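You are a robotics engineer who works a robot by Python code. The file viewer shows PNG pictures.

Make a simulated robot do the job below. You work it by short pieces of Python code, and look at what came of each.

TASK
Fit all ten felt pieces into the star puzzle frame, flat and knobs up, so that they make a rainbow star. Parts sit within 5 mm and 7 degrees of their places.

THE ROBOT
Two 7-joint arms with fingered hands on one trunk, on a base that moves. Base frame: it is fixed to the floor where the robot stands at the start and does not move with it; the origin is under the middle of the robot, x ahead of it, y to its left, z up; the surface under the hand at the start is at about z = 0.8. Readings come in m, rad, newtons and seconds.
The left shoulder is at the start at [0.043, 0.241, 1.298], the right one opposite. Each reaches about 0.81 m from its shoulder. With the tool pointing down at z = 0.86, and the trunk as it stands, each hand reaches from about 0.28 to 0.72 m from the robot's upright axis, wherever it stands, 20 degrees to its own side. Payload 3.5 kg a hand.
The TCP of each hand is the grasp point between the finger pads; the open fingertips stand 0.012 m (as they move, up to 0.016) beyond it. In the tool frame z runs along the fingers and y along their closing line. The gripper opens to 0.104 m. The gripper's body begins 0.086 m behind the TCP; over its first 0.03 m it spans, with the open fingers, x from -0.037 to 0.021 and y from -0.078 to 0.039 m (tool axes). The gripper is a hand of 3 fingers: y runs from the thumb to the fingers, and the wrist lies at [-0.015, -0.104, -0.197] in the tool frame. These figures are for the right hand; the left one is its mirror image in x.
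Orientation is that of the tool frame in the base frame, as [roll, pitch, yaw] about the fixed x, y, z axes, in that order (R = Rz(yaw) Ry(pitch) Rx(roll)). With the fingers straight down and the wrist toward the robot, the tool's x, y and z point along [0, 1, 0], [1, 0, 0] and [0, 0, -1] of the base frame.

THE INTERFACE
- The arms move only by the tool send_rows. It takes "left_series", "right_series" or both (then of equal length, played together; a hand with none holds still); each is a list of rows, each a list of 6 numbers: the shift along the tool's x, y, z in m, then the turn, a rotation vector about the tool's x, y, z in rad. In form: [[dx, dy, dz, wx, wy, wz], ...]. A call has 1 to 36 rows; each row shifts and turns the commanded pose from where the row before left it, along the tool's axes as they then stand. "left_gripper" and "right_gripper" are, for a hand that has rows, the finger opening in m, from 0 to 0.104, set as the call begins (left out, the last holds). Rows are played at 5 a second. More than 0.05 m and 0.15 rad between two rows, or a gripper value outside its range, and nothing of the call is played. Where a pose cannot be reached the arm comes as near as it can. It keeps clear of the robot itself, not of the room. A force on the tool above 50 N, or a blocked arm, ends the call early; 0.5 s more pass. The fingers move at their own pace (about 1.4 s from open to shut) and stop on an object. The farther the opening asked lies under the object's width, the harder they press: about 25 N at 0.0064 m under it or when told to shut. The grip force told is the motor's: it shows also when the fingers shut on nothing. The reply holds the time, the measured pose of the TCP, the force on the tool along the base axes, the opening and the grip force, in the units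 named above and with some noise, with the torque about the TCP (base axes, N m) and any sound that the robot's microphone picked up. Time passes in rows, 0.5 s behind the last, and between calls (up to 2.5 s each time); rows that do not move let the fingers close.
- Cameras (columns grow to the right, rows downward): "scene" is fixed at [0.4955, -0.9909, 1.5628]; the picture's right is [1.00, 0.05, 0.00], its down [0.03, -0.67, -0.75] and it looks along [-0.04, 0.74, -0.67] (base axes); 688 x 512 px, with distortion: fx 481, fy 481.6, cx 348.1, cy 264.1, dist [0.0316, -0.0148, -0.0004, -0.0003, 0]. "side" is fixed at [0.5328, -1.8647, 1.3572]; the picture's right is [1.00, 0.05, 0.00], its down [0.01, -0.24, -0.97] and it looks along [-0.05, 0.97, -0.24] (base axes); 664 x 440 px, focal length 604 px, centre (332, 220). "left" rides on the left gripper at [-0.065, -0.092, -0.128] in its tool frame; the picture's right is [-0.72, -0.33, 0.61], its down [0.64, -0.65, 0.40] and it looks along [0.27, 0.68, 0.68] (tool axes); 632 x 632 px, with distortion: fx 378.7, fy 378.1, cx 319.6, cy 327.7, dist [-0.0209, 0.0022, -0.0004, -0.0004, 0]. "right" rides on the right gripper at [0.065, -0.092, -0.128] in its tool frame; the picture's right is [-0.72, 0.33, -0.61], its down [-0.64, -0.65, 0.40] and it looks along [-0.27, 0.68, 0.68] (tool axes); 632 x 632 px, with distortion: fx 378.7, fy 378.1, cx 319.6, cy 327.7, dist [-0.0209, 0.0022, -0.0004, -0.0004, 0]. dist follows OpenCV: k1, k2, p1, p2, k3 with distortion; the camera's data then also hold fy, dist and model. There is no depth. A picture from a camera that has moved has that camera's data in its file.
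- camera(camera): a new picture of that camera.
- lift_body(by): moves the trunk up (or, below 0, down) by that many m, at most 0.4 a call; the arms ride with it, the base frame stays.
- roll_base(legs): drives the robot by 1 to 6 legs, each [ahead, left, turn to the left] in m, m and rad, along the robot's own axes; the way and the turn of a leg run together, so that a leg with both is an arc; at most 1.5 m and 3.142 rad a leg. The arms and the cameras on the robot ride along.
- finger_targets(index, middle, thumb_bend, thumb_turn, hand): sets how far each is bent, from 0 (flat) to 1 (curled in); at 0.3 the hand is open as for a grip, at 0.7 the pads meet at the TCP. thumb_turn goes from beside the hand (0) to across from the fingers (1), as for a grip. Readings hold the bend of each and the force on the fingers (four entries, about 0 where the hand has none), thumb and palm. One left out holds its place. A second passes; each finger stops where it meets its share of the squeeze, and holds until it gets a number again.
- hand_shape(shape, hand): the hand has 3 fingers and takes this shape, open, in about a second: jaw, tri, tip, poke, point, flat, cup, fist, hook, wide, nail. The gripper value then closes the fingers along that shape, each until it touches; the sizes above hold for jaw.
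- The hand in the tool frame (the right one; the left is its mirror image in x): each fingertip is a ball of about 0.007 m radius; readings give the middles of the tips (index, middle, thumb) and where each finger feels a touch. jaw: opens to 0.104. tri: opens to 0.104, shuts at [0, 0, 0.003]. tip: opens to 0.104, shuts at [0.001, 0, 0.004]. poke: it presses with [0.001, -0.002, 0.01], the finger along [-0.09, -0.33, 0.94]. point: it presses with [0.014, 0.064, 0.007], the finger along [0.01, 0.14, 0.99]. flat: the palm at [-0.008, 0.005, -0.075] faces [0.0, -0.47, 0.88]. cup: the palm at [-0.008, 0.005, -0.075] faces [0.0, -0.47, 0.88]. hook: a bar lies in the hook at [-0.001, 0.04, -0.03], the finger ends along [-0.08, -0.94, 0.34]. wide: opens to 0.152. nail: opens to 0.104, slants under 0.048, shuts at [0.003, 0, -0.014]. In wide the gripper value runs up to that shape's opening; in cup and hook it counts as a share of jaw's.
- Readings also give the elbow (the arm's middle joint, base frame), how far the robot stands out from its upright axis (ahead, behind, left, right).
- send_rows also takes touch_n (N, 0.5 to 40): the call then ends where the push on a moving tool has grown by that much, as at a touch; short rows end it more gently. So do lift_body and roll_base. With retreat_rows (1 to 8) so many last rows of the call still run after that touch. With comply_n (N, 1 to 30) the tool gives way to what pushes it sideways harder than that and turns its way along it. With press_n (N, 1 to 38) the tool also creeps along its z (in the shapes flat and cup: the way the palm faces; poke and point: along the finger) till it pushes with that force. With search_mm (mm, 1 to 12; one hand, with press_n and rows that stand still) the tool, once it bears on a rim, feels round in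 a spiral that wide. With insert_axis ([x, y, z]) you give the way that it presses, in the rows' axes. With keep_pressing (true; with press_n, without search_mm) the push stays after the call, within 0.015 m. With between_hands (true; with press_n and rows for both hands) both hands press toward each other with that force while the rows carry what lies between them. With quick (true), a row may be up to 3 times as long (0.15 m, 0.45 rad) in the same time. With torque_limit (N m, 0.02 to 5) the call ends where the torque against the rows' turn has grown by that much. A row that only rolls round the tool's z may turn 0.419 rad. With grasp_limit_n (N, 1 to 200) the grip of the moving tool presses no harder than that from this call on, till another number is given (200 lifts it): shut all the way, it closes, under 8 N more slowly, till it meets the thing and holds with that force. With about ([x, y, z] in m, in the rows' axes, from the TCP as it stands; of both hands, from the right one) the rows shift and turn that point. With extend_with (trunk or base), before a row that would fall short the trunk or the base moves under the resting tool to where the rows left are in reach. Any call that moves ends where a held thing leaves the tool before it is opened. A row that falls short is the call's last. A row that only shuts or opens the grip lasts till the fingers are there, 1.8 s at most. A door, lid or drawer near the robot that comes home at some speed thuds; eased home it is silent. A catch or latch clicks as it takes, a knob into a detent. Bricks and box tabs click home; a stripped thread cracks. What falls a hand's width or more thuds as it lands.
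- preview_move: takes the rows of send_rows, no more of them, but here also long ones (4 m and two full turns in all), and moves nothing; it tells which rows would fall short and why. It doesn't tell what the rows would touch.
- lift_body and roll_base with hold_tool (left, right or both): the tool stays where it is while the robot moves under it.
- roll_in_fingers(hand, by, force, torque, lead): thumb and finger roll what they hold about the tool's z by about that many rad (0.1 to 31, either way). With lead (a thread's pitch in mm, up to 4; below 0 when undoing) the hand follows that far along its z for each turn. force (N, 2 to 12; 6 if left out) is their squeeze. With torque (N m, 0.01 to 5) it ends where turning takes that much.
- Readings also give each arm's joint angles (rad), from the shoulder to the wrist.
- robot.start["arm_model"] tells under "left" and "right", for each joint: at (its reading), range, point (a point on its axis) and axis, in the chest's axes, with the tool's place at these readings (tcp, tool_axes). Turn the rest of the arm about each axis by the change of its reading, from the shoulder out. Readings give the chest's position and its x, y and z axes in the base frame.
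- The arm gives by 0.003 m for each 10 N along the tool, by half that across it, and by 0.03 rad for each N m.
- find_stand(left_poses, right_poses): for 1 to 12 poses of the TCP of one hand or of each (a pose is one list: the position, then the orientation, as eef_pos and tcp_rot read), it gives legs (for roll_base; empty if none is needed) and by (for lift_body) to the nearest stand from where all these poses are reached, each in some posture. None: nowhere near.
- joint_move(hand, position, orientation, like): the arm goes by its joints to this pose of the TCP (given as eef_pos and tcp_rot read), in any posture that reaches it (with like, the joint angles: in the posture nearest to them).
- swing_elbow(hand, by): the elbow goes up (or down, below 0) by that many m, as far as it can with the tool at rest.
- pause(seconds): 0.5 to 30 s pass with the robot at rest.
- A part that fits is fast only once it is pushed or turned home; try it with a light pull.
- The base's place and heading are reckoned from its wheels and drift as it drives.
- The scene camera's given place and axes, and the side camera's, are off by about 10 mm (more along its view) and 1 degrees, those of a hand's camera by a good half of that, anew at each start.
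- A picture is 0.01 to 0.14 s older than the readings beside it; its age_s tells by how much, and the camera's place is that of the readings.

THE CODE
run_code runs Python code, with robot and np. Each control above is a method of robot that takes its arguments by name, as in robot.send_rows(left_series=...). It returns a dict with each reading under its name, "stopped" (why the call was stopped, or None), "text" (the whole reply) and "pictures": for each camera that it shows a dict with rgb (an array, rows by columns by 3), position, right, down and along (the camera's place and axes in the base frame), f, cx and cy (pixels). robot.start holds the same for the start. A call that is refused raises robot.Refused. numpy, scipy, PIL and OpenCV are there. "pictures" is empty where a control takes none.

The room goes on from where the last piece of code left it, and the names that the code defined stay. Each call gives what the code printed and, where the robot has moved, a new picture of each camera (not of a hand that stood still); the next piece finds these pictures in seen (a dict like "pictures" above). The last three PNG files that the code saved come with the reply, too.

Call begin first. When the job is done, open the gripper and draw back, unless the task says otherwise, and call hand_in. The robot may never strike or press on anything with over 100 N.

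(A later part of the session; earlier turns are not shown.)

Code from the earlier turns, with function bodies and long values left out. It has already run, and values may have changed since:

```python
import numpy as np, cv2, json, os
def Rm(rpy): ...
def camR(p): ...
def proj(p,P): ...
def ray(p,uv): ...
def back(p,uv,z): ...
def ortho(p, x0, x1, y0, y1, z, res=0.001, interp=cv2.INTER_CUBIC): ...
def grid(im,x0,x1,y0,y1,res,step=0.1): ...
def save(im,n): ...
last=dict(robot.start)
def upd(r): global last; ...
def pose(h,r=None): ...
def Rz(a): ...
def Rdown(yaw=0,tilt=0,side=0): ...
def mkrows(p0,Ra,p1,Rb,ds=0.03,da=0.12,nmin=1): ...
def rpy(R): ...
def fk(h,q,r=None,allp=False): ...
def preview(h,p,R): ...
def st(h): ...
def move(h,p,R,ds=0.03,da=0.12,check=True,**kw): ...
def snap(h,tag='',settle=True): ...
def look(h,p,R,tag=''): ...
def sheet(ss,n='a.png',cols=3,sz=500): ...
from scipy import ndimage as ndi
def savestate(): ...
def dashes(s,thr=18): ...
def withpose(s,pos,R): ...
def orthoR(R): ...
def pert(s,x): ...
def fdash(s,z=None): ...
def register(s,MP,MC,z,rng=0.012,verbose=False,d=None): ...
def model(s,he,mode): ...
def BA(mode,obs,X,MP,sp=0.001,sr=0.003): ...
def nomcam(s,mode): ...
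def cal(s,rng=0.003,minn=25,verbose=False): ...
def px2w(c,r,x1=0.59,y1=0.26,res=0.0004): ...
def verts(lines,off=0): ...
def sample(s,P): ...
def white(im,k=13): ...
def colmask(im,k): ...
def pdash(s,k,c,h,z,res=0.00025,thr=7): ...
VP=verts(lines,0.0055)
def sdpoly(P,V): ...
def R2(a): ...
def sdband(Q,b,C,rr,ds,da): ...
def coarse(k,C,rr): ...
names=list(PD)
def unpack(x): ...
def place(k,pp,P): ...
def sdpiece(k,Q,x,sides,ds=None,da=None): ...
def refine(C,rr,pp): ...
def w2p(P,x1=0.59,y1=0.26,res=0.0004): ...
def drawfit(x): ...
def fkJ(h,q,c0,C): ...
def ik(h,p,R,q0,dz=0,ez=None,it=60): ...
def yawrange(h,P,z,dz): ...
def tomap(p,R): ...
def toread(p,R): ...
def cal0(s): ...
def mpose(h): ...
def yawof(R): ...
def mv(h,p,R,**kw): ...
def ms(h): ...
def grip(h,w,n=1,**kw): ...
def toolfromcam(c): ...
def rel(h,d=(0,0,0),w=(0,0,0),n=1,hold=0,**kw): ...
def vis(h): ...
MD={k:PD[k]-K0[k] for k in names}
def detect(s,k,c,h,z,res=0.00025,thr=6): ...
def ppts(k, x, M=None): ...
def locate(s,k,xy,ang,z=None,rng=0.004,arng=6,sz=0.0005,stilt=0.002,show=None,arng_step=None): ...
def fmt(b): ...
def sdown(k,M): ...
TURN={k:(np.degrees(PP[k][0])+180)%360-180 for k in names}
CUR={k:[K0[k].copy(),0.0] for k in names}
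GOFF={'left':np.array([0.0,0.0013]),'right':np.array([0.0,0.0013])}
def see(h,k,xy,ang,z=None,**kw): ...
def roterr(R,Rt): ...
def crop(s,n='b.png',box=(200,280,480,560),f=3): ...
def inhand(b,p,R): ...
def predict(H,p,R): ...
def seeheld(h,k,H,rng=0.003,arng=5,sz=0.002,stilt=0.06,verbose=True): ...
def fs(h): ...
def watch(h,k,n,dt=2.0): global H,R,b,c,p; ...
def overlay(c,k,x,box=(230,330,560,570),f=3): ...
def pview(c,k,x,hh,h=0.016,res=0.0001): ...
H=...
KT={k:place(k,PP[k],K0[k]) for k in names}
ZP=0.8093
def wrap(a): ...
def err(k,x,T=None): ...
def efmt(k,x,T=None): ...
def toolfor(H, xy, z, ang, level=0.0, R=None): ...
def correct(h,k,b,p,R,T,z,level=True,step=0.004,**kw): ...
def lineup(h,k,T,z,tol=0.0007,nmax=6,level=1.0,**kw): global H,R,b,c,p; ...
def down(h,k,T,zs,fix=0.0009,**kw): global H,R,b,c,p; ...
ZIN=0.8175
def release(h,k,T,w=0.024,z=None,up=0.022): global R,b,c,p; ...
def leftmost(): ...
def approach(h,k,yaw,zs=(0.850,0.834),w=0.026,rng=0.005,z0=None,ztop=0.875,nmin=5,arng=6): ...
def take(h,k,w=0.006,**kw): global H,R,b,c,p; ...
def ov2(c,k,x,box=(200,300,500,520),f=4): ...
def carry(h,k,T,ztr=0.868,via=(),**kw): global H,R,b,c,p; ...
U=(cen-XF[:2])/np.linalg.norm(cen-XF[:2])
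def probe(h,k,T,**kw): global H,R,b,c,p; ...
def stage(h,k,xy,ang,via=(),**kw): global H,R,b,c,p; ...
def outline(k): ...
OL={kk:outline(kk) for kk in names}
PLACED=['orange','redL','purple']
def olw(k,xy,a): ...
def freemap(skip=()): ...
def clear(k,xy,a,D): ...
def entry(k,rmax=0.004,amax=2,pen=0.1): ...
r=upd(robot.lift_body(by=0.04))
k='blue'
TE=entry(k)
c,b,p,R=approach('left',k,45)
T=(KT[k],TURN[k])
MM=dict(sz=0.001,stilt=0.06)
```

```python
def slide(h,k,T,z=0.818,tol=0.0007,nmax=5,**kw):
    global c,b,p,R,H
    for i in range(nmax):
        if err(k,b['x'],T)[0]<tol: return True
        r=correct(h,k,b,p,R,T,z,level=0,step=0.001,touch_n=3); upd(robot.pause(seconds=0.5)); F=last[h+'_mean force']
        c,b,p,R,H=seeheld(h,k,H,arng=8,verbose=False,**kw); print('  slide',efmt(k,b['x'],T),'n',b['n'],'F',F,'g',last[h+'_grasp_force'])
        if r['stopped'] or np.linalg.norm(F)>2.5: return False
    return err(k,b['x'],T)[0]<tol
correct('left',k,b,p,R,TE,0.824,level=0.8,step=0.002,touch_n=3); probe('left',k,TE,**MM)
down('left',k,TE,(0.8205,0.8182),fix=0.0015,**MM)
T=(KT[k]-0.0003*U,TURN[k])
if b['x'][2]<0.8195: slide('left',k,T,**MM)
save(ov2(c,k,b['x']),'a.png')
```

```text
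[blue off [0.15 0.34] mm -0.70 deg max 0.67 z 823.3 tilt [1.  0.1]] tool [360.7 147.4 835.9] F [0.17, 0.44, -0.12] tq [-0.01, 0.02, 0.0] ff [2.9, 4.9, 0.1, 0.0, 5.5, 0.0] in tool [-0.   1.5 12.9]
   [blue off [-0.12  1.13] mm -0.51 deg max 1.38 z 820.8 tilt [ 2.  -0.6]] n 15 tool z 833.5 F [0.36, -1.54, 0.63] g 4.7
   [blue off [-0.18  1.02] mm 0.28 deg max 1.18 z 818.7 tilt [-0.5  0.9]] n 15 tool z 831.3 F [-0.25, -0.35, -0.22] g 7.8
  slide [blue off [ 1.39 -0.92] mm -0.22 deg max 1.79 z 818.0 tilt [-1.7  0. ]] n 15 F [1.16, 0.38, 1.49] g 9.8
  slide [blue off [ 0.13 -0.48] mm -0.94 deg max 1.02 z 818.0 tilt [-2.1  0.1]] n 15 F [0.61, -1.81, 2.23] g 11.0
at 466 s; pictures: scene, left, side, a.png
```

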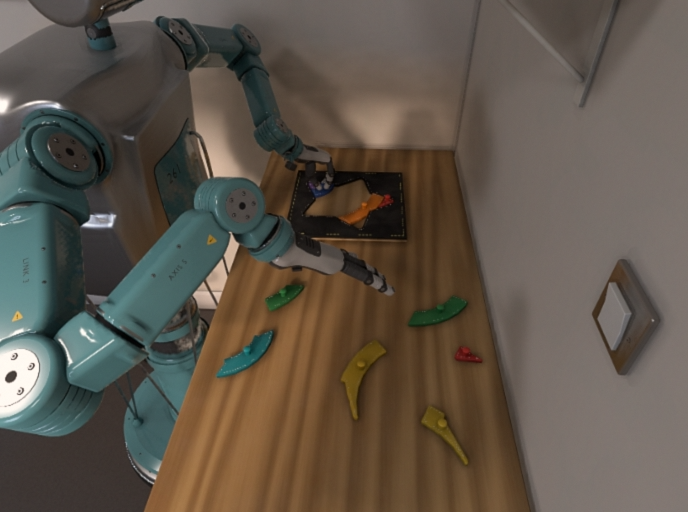

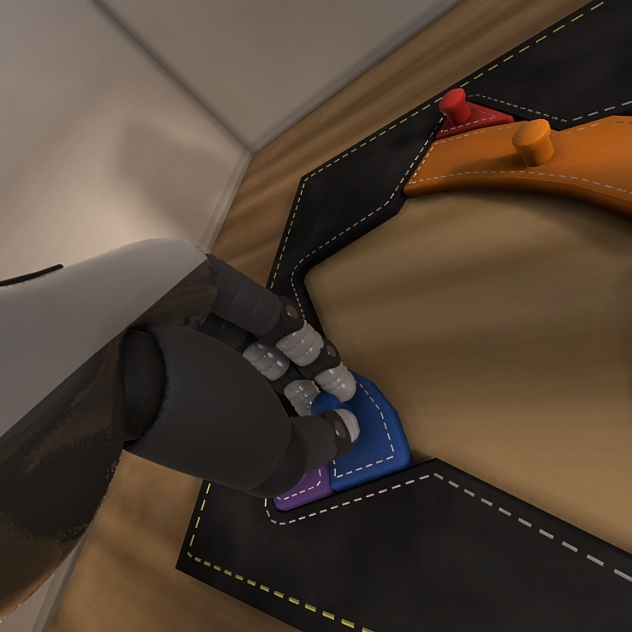

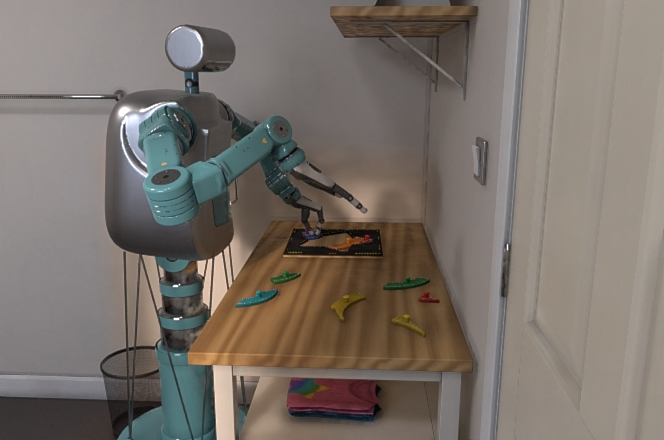

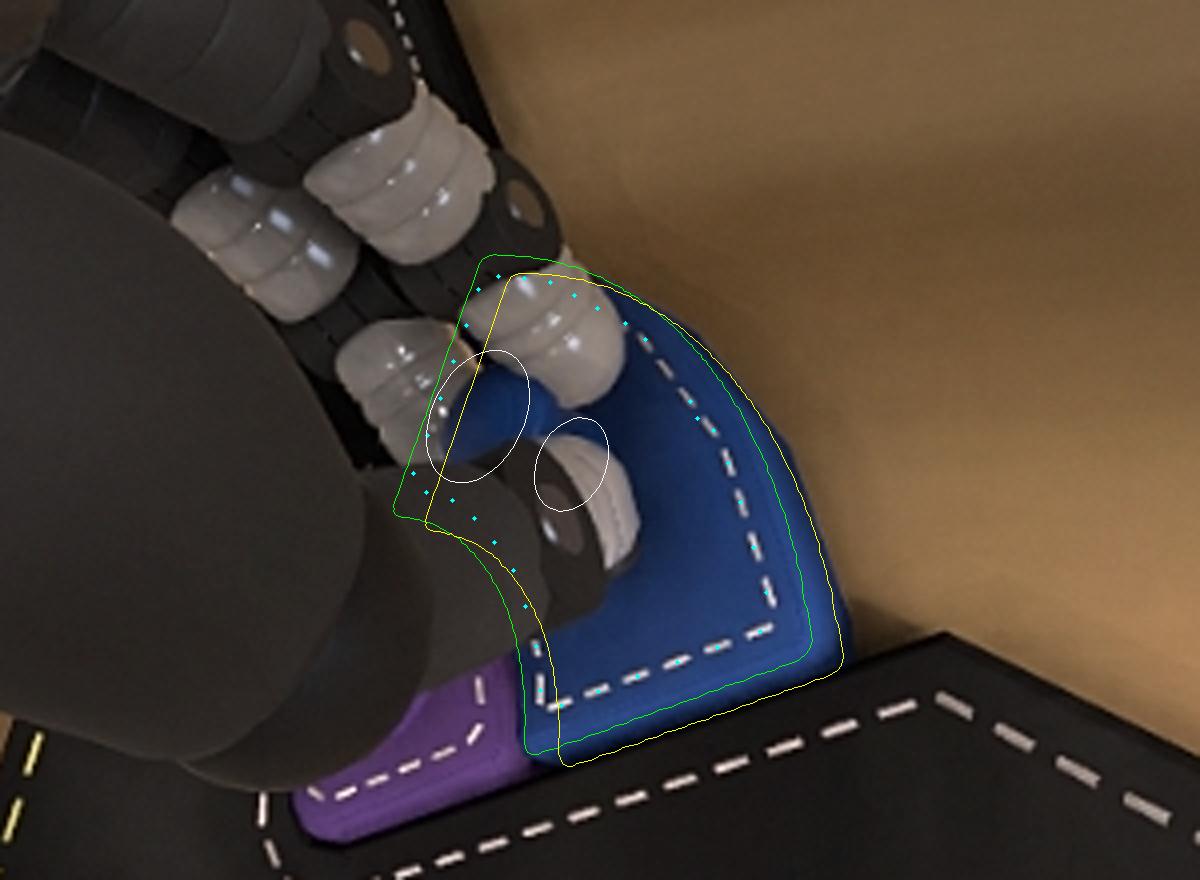

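```python
release('left',k,T); PLACED.append('blue')
rel('left',(0,0,0.02),n=2)
def survey(h,poses,ks=None,n='a.png',sz=0.0005,stilt=0.003):
    res={kk:[] for kk in (ks or PLACED)}; ims=[]
    for P,Rr in poses:
        try: mv(h,P,Rr)
        except RuntimeError as e: print('skip',e); continue
        c=cal(snap(h,'survey')); ims.append(ortho(c,0.29,0.59,-0.04,0.26,0.817,0.0004))
        for kk in res:
            bb=locate(c,kk,*CUR[kk],ZIN,rng=0.003,arng=4,sz=sz,stilt=stilt)
            if bb and bb['n']>=max(7,0.4*len(MD[kk])): res[kk].append(bb); print('  ',efmt(kk,bb['x']),'n',bb['n'],'of',len(MD[kk]),'nfit',c['nfit'])
    for kk,v in res.items():
        if v:
            w=[q['n']**2 for q in v]; x=np.average([q['x'] for q in v],0,w); CUR[kk]=[x[:2],np.degrees(x[3])]
    sheet(ims,n,2,750)
survey('left',[([0.42,0.13,0.88],Rdown(50)),([0.43,0.09,0.90],Rdown(25))])
```

```text
open [blue off [0.02 0.15] mm -0.50 deg max 0.38 z 817.6 tilt [-0.3  0.3]] n 17    w=0.0271 g=0.0 tips=[[-8.5, 19.0, 4.0], [9.0, 19.2, 3.8], [0.3, -21.7, 3.0]] ff=[0.0, 0.0, 0.0, 0.0, 7.9, 0.0] bend=[0.61, 0.61, 0.59, 1.0] t=467.7
  up   [blue off [-0.1  -0.08] mm -0.32 deg max 0.26 z 818.3 tilt [-0.9  0.2]] n 26
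   [orange off [ 0.29 -0.28] mm 0.35 deg max 0.84 z 817.2 tilt [-0.1  0.1]] n 50 of 73 nfit 101
   [redL off [0.04 0.35] mm 2.47 deg max 0.89 z 817.7 tilt [0. 0.]] n 13 of 14 nfit 101
   [purple off [-0.4   0.41] mm 2.00 deg max 1.08 z 817.1 tilt [-0.  0.]] n 12 of 16 nfit 101
   [blue off [0.07 0.59] mm -0.45 deg max 0.80 z 817.4 tilt [0.  0.1]] n 23 of 34 nfit 101
   [orange off [-0.01 -0.36] mm 0.22 deg max 0.61 z 817.6 tilt [-0.2  0.1]] n 67 of 73 nfit 110
   [redL off [0.26 0.3 ] mm 1.46 deg max 0.73 z 817.6 tilt [0. 0.]] n 11 of 14 nfit 110
   [blue off [-0.05  0.73] mm -0.24 deg max 0.85 z 817.1 tilt [-0.1  0. ]] n 24 of 34 nfit 110
at 474 s; pictures: scene, left, side, a.png
```

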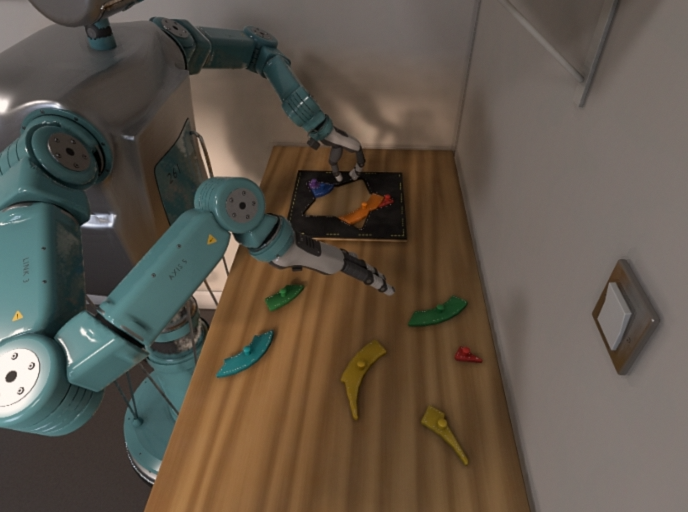

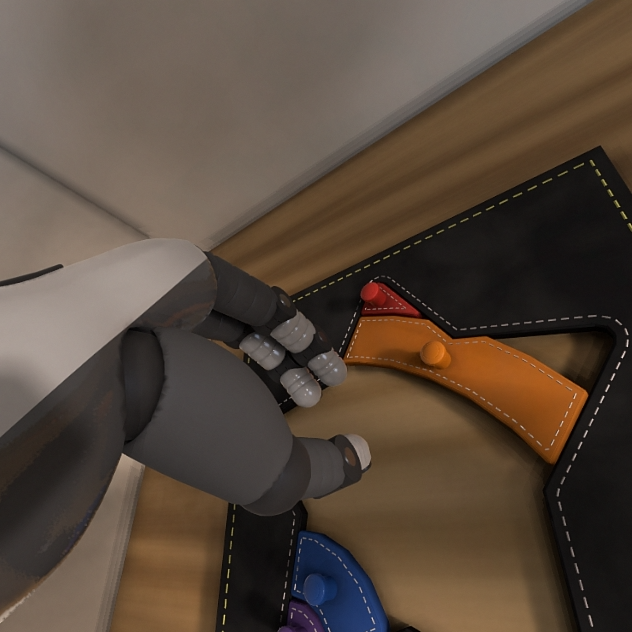

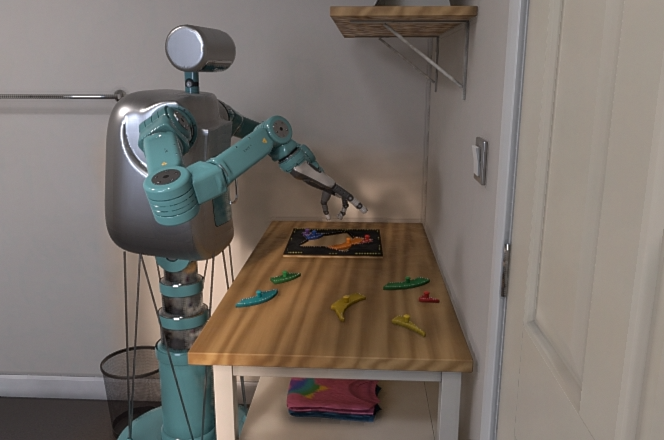

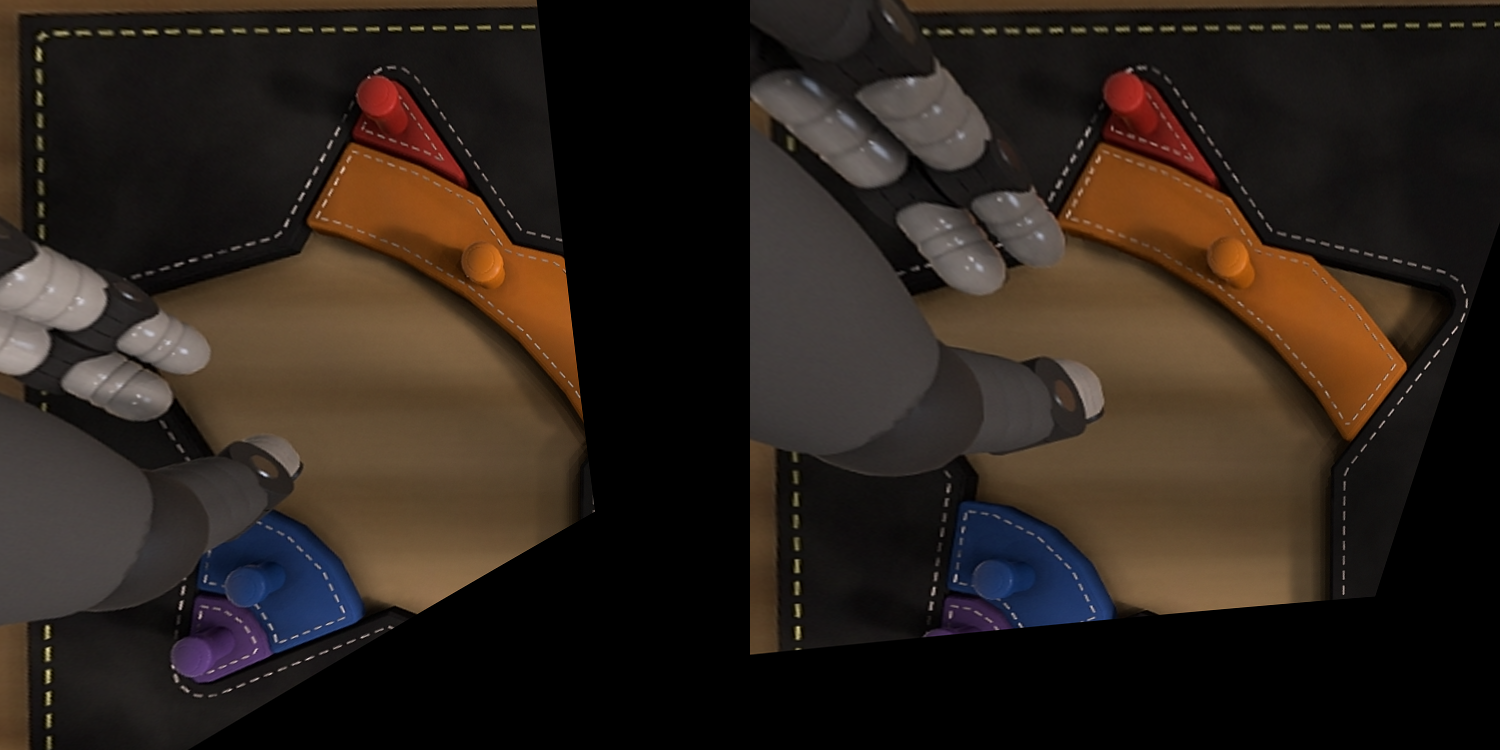

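```python
ZG=0.824
def parkL(): 
    p,R=mpose('left'); rel('left',(0,0,max(0,0.88-p[2])),n=2); mv('left',[0.47,0.14,0.92],Rdown(15))
parkL()
r=upd(robot.lift_body(by=0.05)); print(r['stopped'],last['chest position'])
upd(robot.hand_shape(shape='tri',hand='right')); grip('right',0.026)
mv('right',[0.36,-0.43,0.93],Rdown(45)); print(ms('right'))
k='teal'; c,b,p,R=approach('right',k,45,w=0.028,rng=0.006); print(fs('right')); save(ov2(c,k,b['x'],box=(100,280,450,580),f=3),'a.png')
```

```text
None [0.0277, -0.2106, 1.2787]
right p=[ 360.6 -429.3  928.7] yaw=45.07 z-axis=[ 0.001 -0.002] F=[0.2, -0.7, -0.1] w=0.0262 g=0.1 el=[ 0.1  -0.72  1.14] q=[ 0.28  1.13 -0.62  2.26  0.92 -0.93  0.12]
  see xyz=[ 267.9  -424.29  809.79] ang=0.10 tilt=[-0. -0.] n=50/56 rms=0.22 sd=[0.1  0.03 0.16],[0.06 0.1  0.1 ] tool [ 265.2 -424.1  850.2] nfit 28
  see xyz=[ 268.14 -423.31  809.91] ang=0.03 tilt=[-0.08  0.02] n=47/56 rms=0.24 sd=[0.11 0.04 0.17],[0.07 0.12 0.11] tool [ 268.  -423.8  833.8] nfit 27
  see xyz=[ 266.93 -423.78  810.21] ang=0.10 tilt=[-0.09 -0.05] n=42/53 rms=0.23 sd=[0.11 0.04 0.16],[0.07 0.12 0.11] tool [ 265.7 -424.9  823.1] knob in tool [-0.   1.6 12.9]
right p=[ 265.9 -424.3  822.6] yaw=44.96 z-axis=[0.003 0.005] F=[-0.2, -0.5, -0.5] w=0.0283 g=0.1 el=[ 0.04 -0.71  1.13] q=[-0.14  1.11 -0.68  2.23  0.44 -0.62  0.27]
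   w=0.0283 g=0.1 tips=[[8.4, 21.3, 3.7], [-8.9, 22.0, 4.4], [0.2, -20.7, 3.3]] ff=[0.1, 0.0, 0.0, 0.0, 0.0, 0.1] bend=[0.59, 0.6, 0.59, 1.0] t=488.2
at 488 s; pictures: scene, right, left, side, a.png
```

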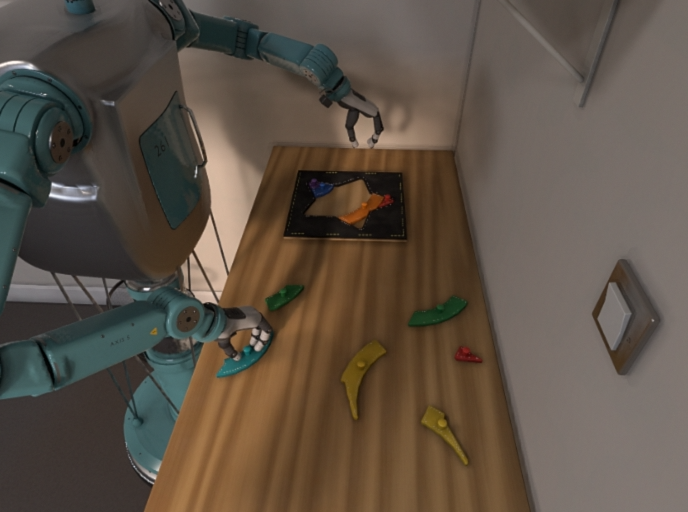

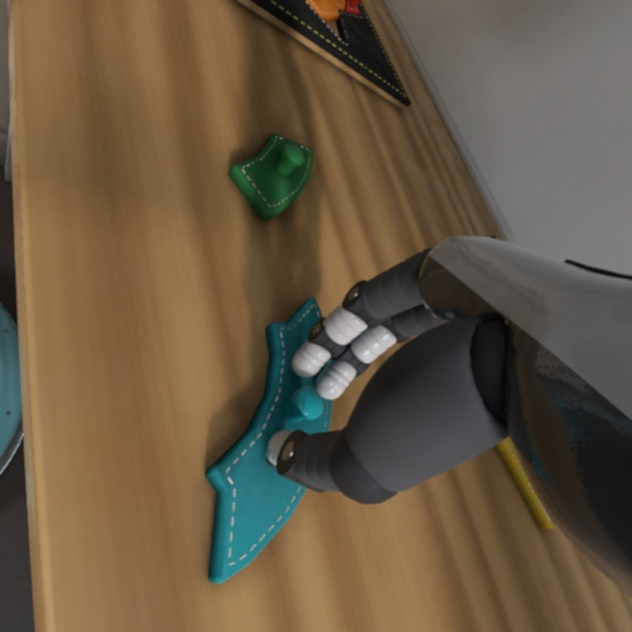

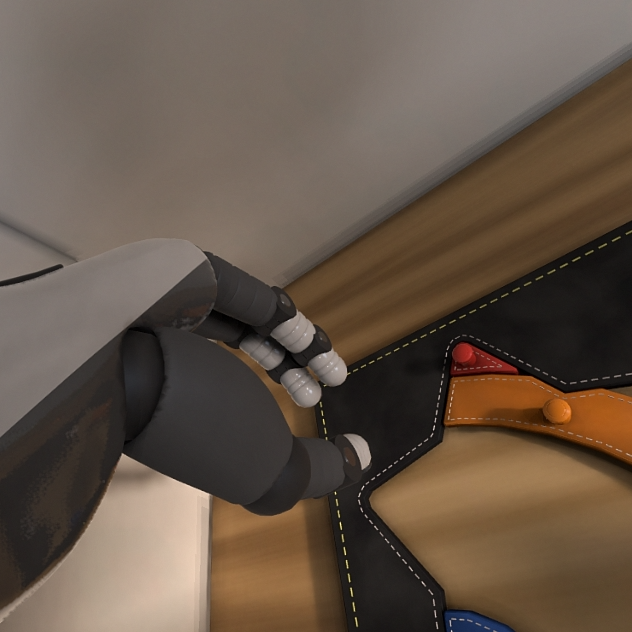

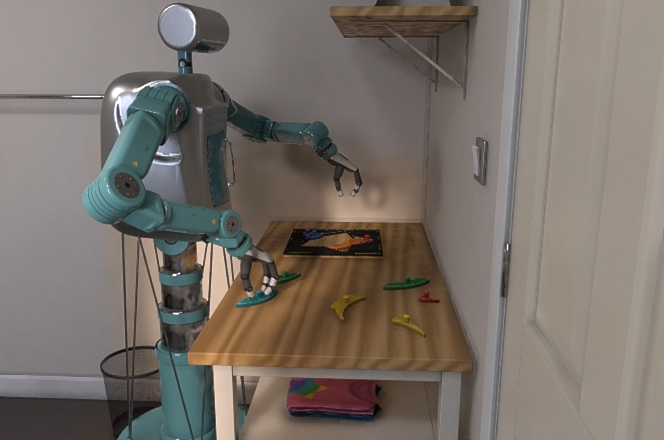

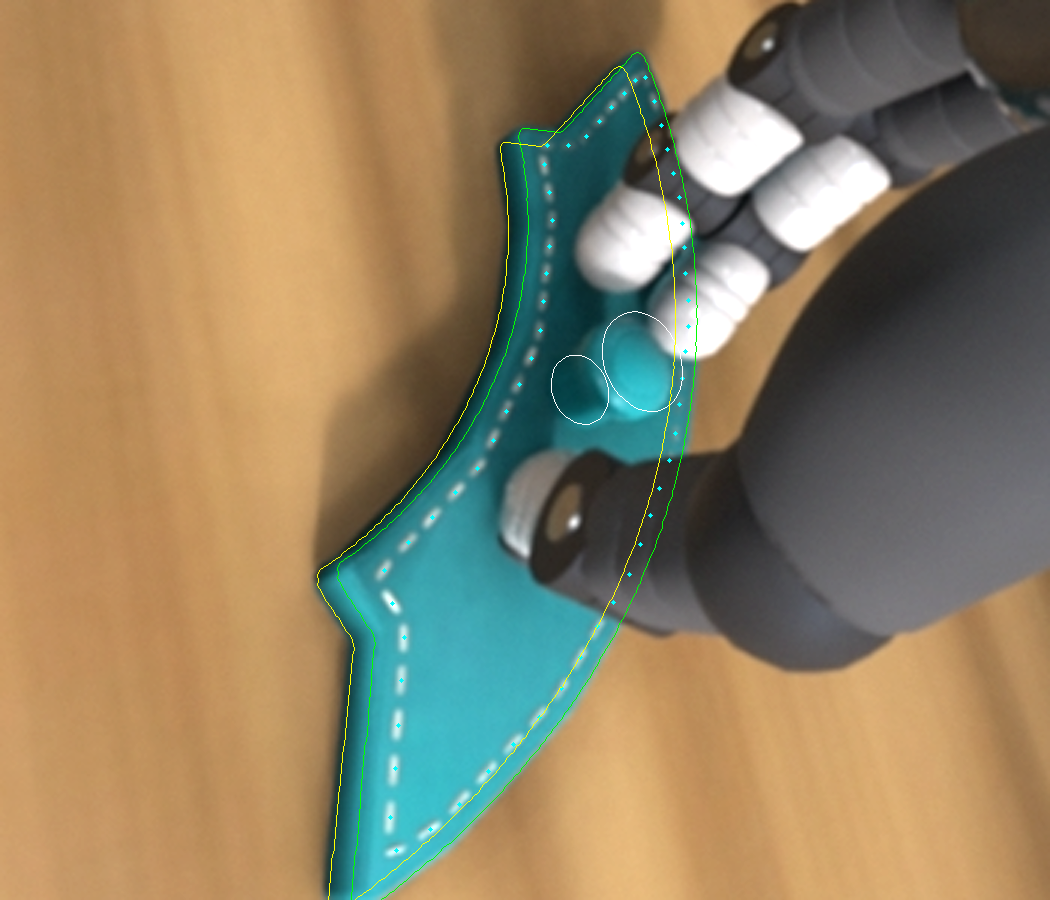

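```python
def trim(h,k,zt=0.0147,z0=None):
    global c,b,p,R
    for i in range(3):
        t=R.T@(b['x'][:3]-p); e=t-np.r_[GOFF[h],zt]
        if abs(e[2])<0.0008 and np.linalg.norm(e[:2])<0.0015: break
        rel(h,R@e,touch_n=5); c,b2,p,R=see(h,k,b['x'][:2],np.degrees(b['x'][3]),z0,rng=0.002,arng=2)
        if b2 and b2['n']>=5: b=b2
        print('  trim: knob in tool',(R.T@(b['x'][:3]-p)*1000).round(1))
trim('right',k); take('right',k,w=0.007,**MM)
stage('right',k,(0.42,-0.16),TURN[k],via=[([0.38,-0.35,0.87],Rdown(45))],**MM)
```

```text
trim: knob in tool [-0.1  1.6 15. ]
  held xyz=[ 266.96 -423.64  810.23] ang=4.44 tilt=[-0.13  0.16] n=45/51 rms=0.27 sd=[0.13 0.04 0.18],[0.09 0.16 0.26] | in tool [ 0.7  2.3 15. ] rel yaw -40.40 nfit 26
   w=0.0078 g=6.6 tips=[[8.9, 10.9, 3.3], [-8.3, 8.4, 3.6], [0.2, -9.8, 2.6]] ff=[4.6, 2.7, 0.0, 0.0, 5.5, 0.1] bend=[0.67, 0.69, 0.67, 1.0] t=493.1
  held xyz=[ 266.71 -424.57  821.21] ang=0.29 tilt=[0.31 0.01] n=44/49 rms=0.24 sd=[0.14 0.04 0.19],[0.09 0.18 0.27] | in tool [ 0.6  1.  15.3] rel yaw -44.62 nfit 27
   w=0.0087 g=8.9 tips=[[8.5, 10.7, 4.8], [-7.9, 10.2, 3.2], [0.3, -10.9, 2.4]] ff=[2.3, 1.5, 0.0, 0.1, 2.9, 0.1] bend=[0.67, 0.68, 0.66, 1.0] t=496.8
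  place yaw 42.9
  held xyz=[ 421.29 -160.49  850.55] ang=2.76 tilt=[-3.06  0.86] n=41/43 rms=0.26 sd=[0.14 0.04 0.2 ],[0.11 0.18 0.28] | in tool [ 0.3  1.  15.9] rel yaw -40.40 nfit 123
  held xyz=[ 418.9  -160.15  815.38] ang=-0.69 tilt=[-1.08  0.74] n=40/44 rms=0.23 sd=[0.14 0.04 0.2 ],[0.1  0.19 0.29] | in tool [ 0.5  0.8 15.7] rel yaw -39.51 nfit 99
   [teal off [-0.7  -0.24] mm -0.70 deg max 1.32 z 810.9 tilt [-0.5  0.5]] n 42 tool z 826.8 F [-0.08, 0.0, -0.07] g 2.4
  open [teal off [-1.01 -0.18] mm 1.42 deg max 2.48 z 810.3 tilt [-0.3  0.1]] n 45    w=0.0229 g=0.1 tips=[[8.8, 19.7, 4.6], [-9.4, 18.9, 4.4], [-0.8, -20.0, 3.2]] ff=[0.0, 0.0, 0.0, 0.0, 0.1, 0.0] bend=[0.61, 0.61, 0.61, 1.0] t=510.3
  up   [teal off [-0.88 -0.1 ] mm 1.32 deg max 2.28 z 810.3 tilt [-0.4  0.2]] n 51
at 512 s; pictures: scene, right, side
```

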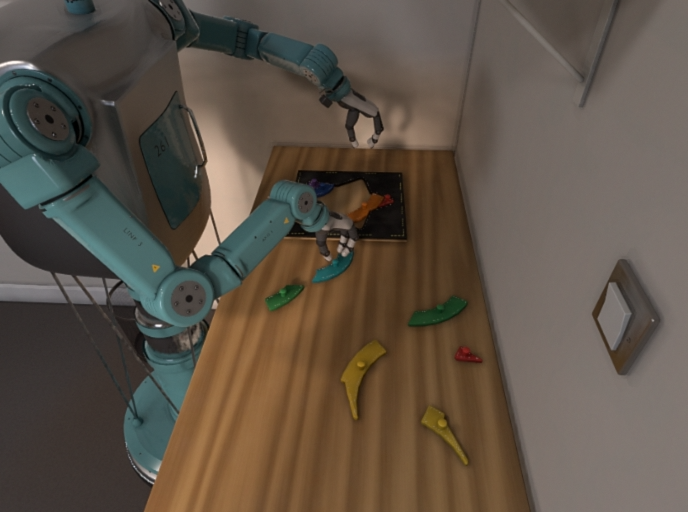

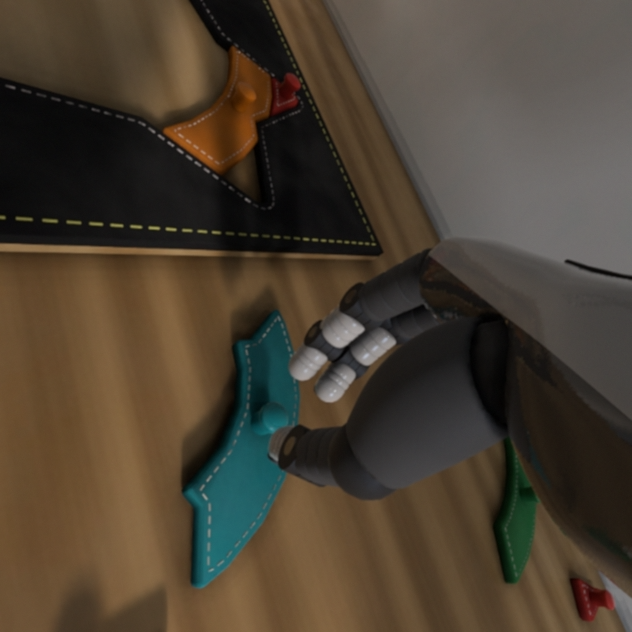

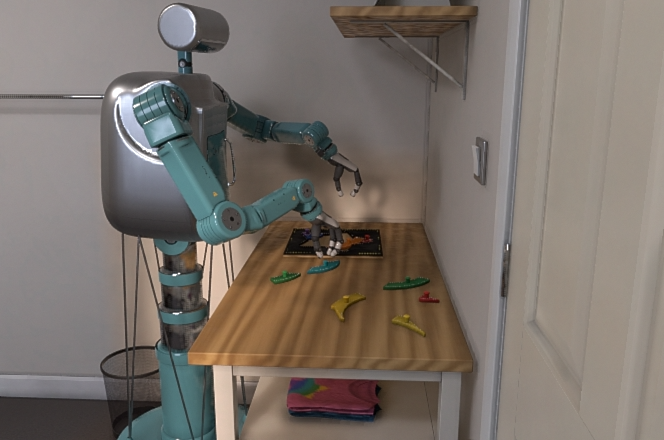

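```python
def parkR():
    p,R=mpose('right'); rel('right',(0,0,max(0,0.885-p[2])),n=3); mv('right',[0.42,-0.50,0.93],Rdown(0))
parkR()
k='teal'; TE=entry(k,rmax=0.006)
mv('left',[0.45,0.0,0.90],Rdown(30))
c,b,p,R=approach('left',k,35); trim('left',k); take('left',k,w=0.006,**MM)
carry('left',k,TE,**MM)
lineup('left',k,TE,0.838,tol=0.003,level=0.8,**MM); lineup('left',k,TE,0.8285,tol=0.0015,level=0.7,**MM); print(ms('left'),fs('left'))
save(ov2(c,k,b['x'],box=(200,260,560,600),f=3),'a.png')
```

```text
entry teal shift [ 4.75 -3.5 ] turn 0.0 clearance 4.29 (at place 1.33)
  see xyz=[ 419.84 -160.77  810.11] ang=-0.13 tilt=[-0.02 -0.03] n=40/50 rms=0.20 sd=[0.04 0.09 0.18],[0.06 0.1  0.11] tool [ 418.6 -160.6  849.4] nfit 34
  see xyz=[ 419.87 -160.67  810.02] ang=-0.16 tilt=[0.05 0.03] n=36/41 rms=0.22 sd=[0.04 0.1  0.17],[0.06 0.11 0.11] tool [ 417.5 -161.4  834.5] nfit 37
  see xyz=[ 419.75 -160.69  809.85] ang=-0.18 tilt=[-0.03  0.01] n=34/45 rms=0.21 sd=[0.04 0.1  0.16],[0.06 0.1  0.1 ] tool [ 418.3 -160.9  823.4] knob in tool [-0.6  1.4 13.5]
left p=[ 419.1 -159.3  822.7] yaw=34.99 z-axis=[-0.005 -0.005] F=[0.6, 0.5, 1.2] w=0.0259 g=0.2 el=[0.21 0.05 1.02] q=[ 0.61  0.13 -1.21  1.58 -0.09 -1.78  1.71]
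  trim: knob in tool [-0.7  1.5 14.9]
  held xyz=[ 420.71 -160.08  810.15] ang=-0.68 tilt=[-0.41  0.25] n=31/34 rms=0.21 sd=[0.06 0.13 0.19],[0.1  0.22 0.27] | in tool [-0.8  2.5 14.6] rel yaw -35.75 nfit 33
   w=0.0095 g=12.6 tips=[[-9.3, 9.0, 2.6], [8.9, 9.5, 3.5], [-1.5, -9.5, 2.3]] ff=[4.9, 7.2, 0.0, 0.0, 8.9, 0.0] bend=[0.69, 0.68, 0.67, 1.0] t=529.6
  held xyz=[ 420.07 -160.7   819.79] ang=-1.20 tilt=[-0.71  1.21] n=31/33 rms=0.19 sd=[0.06 0.14 0.2 ],[0.09 0.24 0.26] | in tool [-0.3  2.5 14.7] rel yaw -36.23 nfit 40
   w=0.009 g=11.6 tips=[[-9.3, 9.0, 2.6], [8.9, 9.5, 3.5], [-0.7, -9.7, 1.7]] ff=[4.3, 5.8, 0.1, 0.0, 8.6, 0.0] bend=[0.7, 0.68, 0.67, 1.0] t=533.2
  place yaw 34.5
  held xyz=[391.21 127.01 853.76] ang=-5.34 tilt=[0.25 1.02] n=30/33 rms=0.20 sd=[0.07 0.14 0.2 ],[0.13 0.37 0.29] | in tool [ 0.1  1.8 15.2] rel yaw -39.77 nfit 105
   [teal off [ 2.43 -0.68] mm 2.54 deg max 5.29 z 838.1 tilt [-1.7 -0.7]] n 29 nfit 105 F [0.7, 0.4, 0.4]
   [teal off [ 0.46 -0.25] mm -0.39 deg max 0.98 z 838.7 tilt [0.8 0.2]] n 30 nfit 106 F [0.3, -0.5, 0.6]
   [teal off [-0.75  0.55] mm -1.73 deg max 2.91 z 828.3 tilt [-0.5  1.5]] n 30 nfit 108 F [-0.4, -0.3, -0.4]
   [teal off [ 0.38 -0.58] mm 1.49 deg max 2.41 z 829.1 tilt [-0.4 -1.5]] n 32 nfit 102 F [-0.7, -0.5, -0.1]
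   [teal off [0.07 1.27] mm 1.06 deg max 2.15 z 827.9 tilt [0.5 0.2]] n 30 nfit 105 F [-0.2, 0.2, -0.1]
   [teal off [-1.   -0.22] mm -1.58 deg max 2.53 z 828.1 tilt [-0.5 -0.3]] n 30 nfit 106 F [-0.6, -0.6, -0.1]
   [teal off [-0.03 -0.4 ] mm 0.92 deg max 1.35 z 829.3 tilt [1.4 0.4]] n 30 nfit 107 F [0.4, 0.9, -0.4]
left p=[390.6 125.  845.1] yaw=36.82 z-axis=[0.012 0.018] F=[0.4, 0.9, -0.4] w=0.0075 g=6.6 el=[0.11 0.27 1.1 ] q=[ 0.36  0.99 -0.93  2.07  0.13 -1.44  1.66]    w=0.0075 g=6.6 tips=[[-8.3, 9.0, 3.7], [8.9, 9.5, 3.5], [0.4, -10.9, 3.3]] ff=[3.3, 4.9, 0.0, 0.0, 5.5, 0.0] bend=[0.7, 0.68, 0.67, 1.0] t=548.4
at 548 s; pictures: scene, right, left, side, a.png
```

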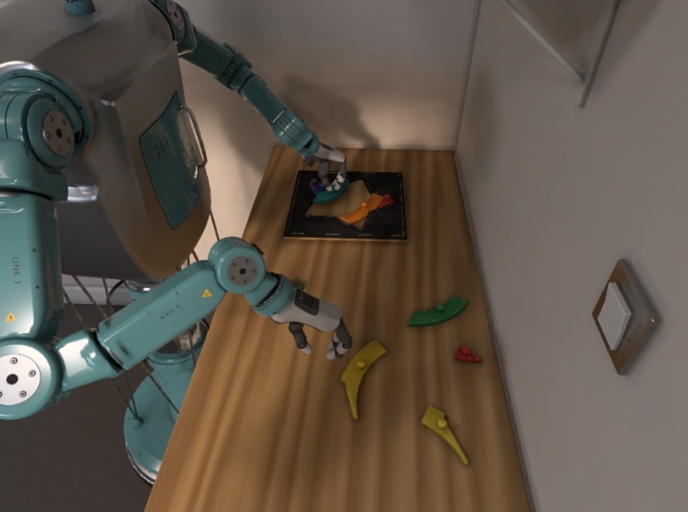

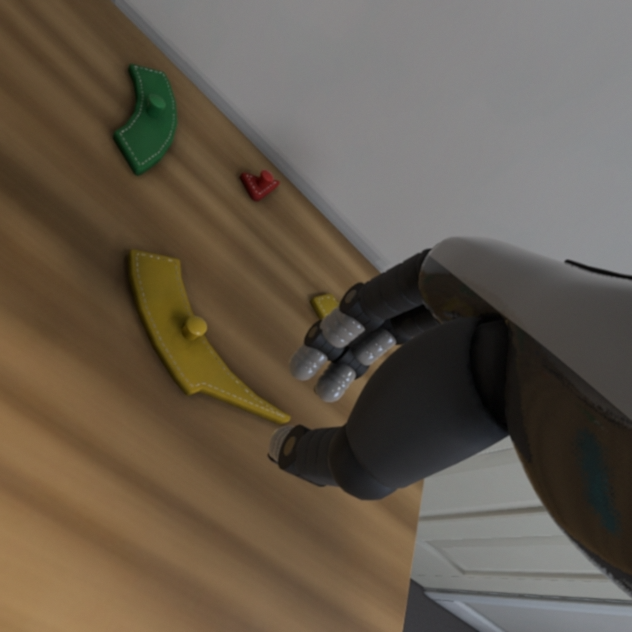

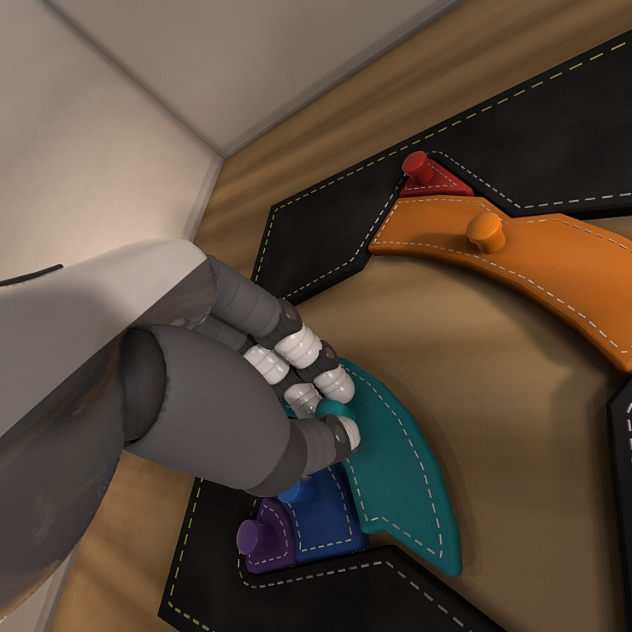

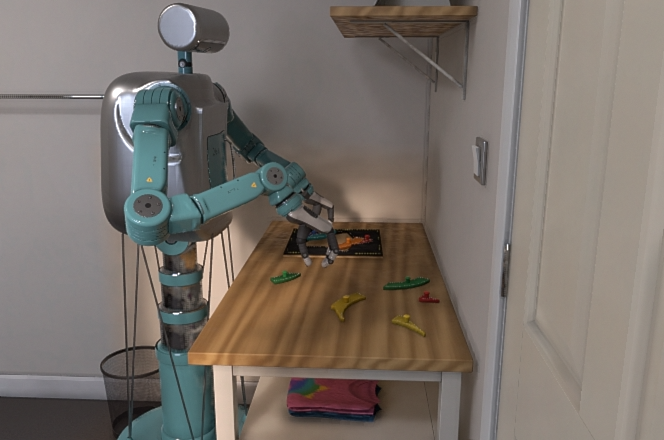

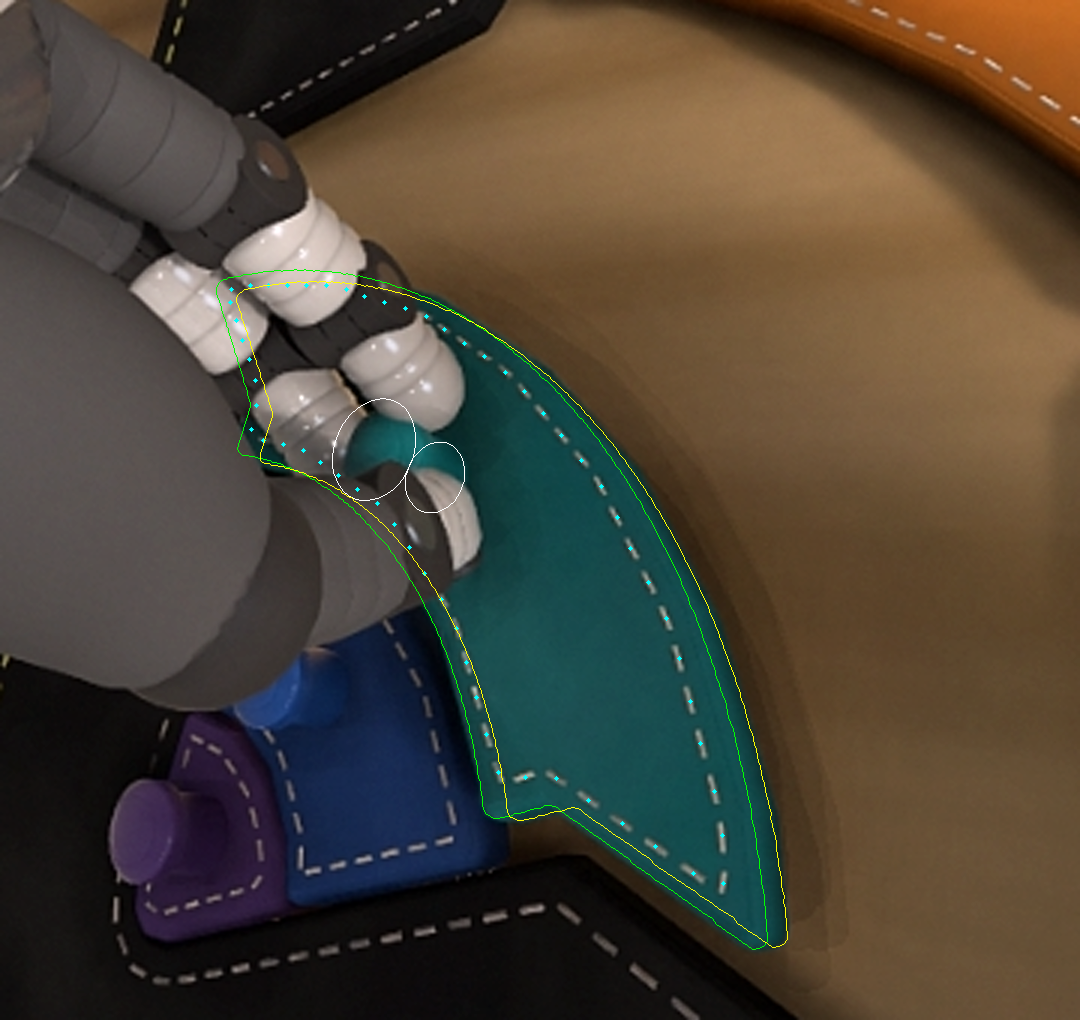

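```python
correct('left',k,b,p,R,TE,0.823,level=0.7,step=0.002,touch_n=3); probe('left',k,TE,**MM)
down('left',k,TE,(0.8187,),fix=0.002,**MM)
T=(KT[k]-0.0006*U,TURN[k])
if b['x'][2]<0.820: print(slide('left',k,T,z=0.8183,**MM))
save(ov2(c,k,b['x'],box=(200,260,560,600),f=3),'a.png')
```

```text
[teal off [ 0.56 -0.14] mm -1.57 deg max 2.36 z 822.7 tilt [-0.8 -0.1]] tool [391.  125.7 837.9] F [-0.17, 0.0, -0.24] tq [-0.04, 0.0, -0.04] ff [2.6, 5.2, 0.1, 0.0, 5.1, 0.1] in tool [-0.6  1.6 15.3]
   [teal off [ 0.54 -0.36] mm 0.00 deg max 0.65 z 818.2 tilt [-0.7 -0.2]] n 29 tool z 833.5 F [-0.16, -0.04, -0.03] g 7.6
  slide [teal off [ 0.06 -0.48] mm 0.53 deg max 1.02 z 818.6 tilt [-1.3 -0.5]] n 30 F [0.26, 0.2, -0.16] g 7.5
  slide [teal off [ 0.01 -0.08] mm 0.11 deg max 0.18 z 818.7 tilt [-1.8 -0.6]] n 30 F [-0.19, -0.68, -0.21] g 7.3
True
at 558 s; pictures: scene, left, side, a.png
```

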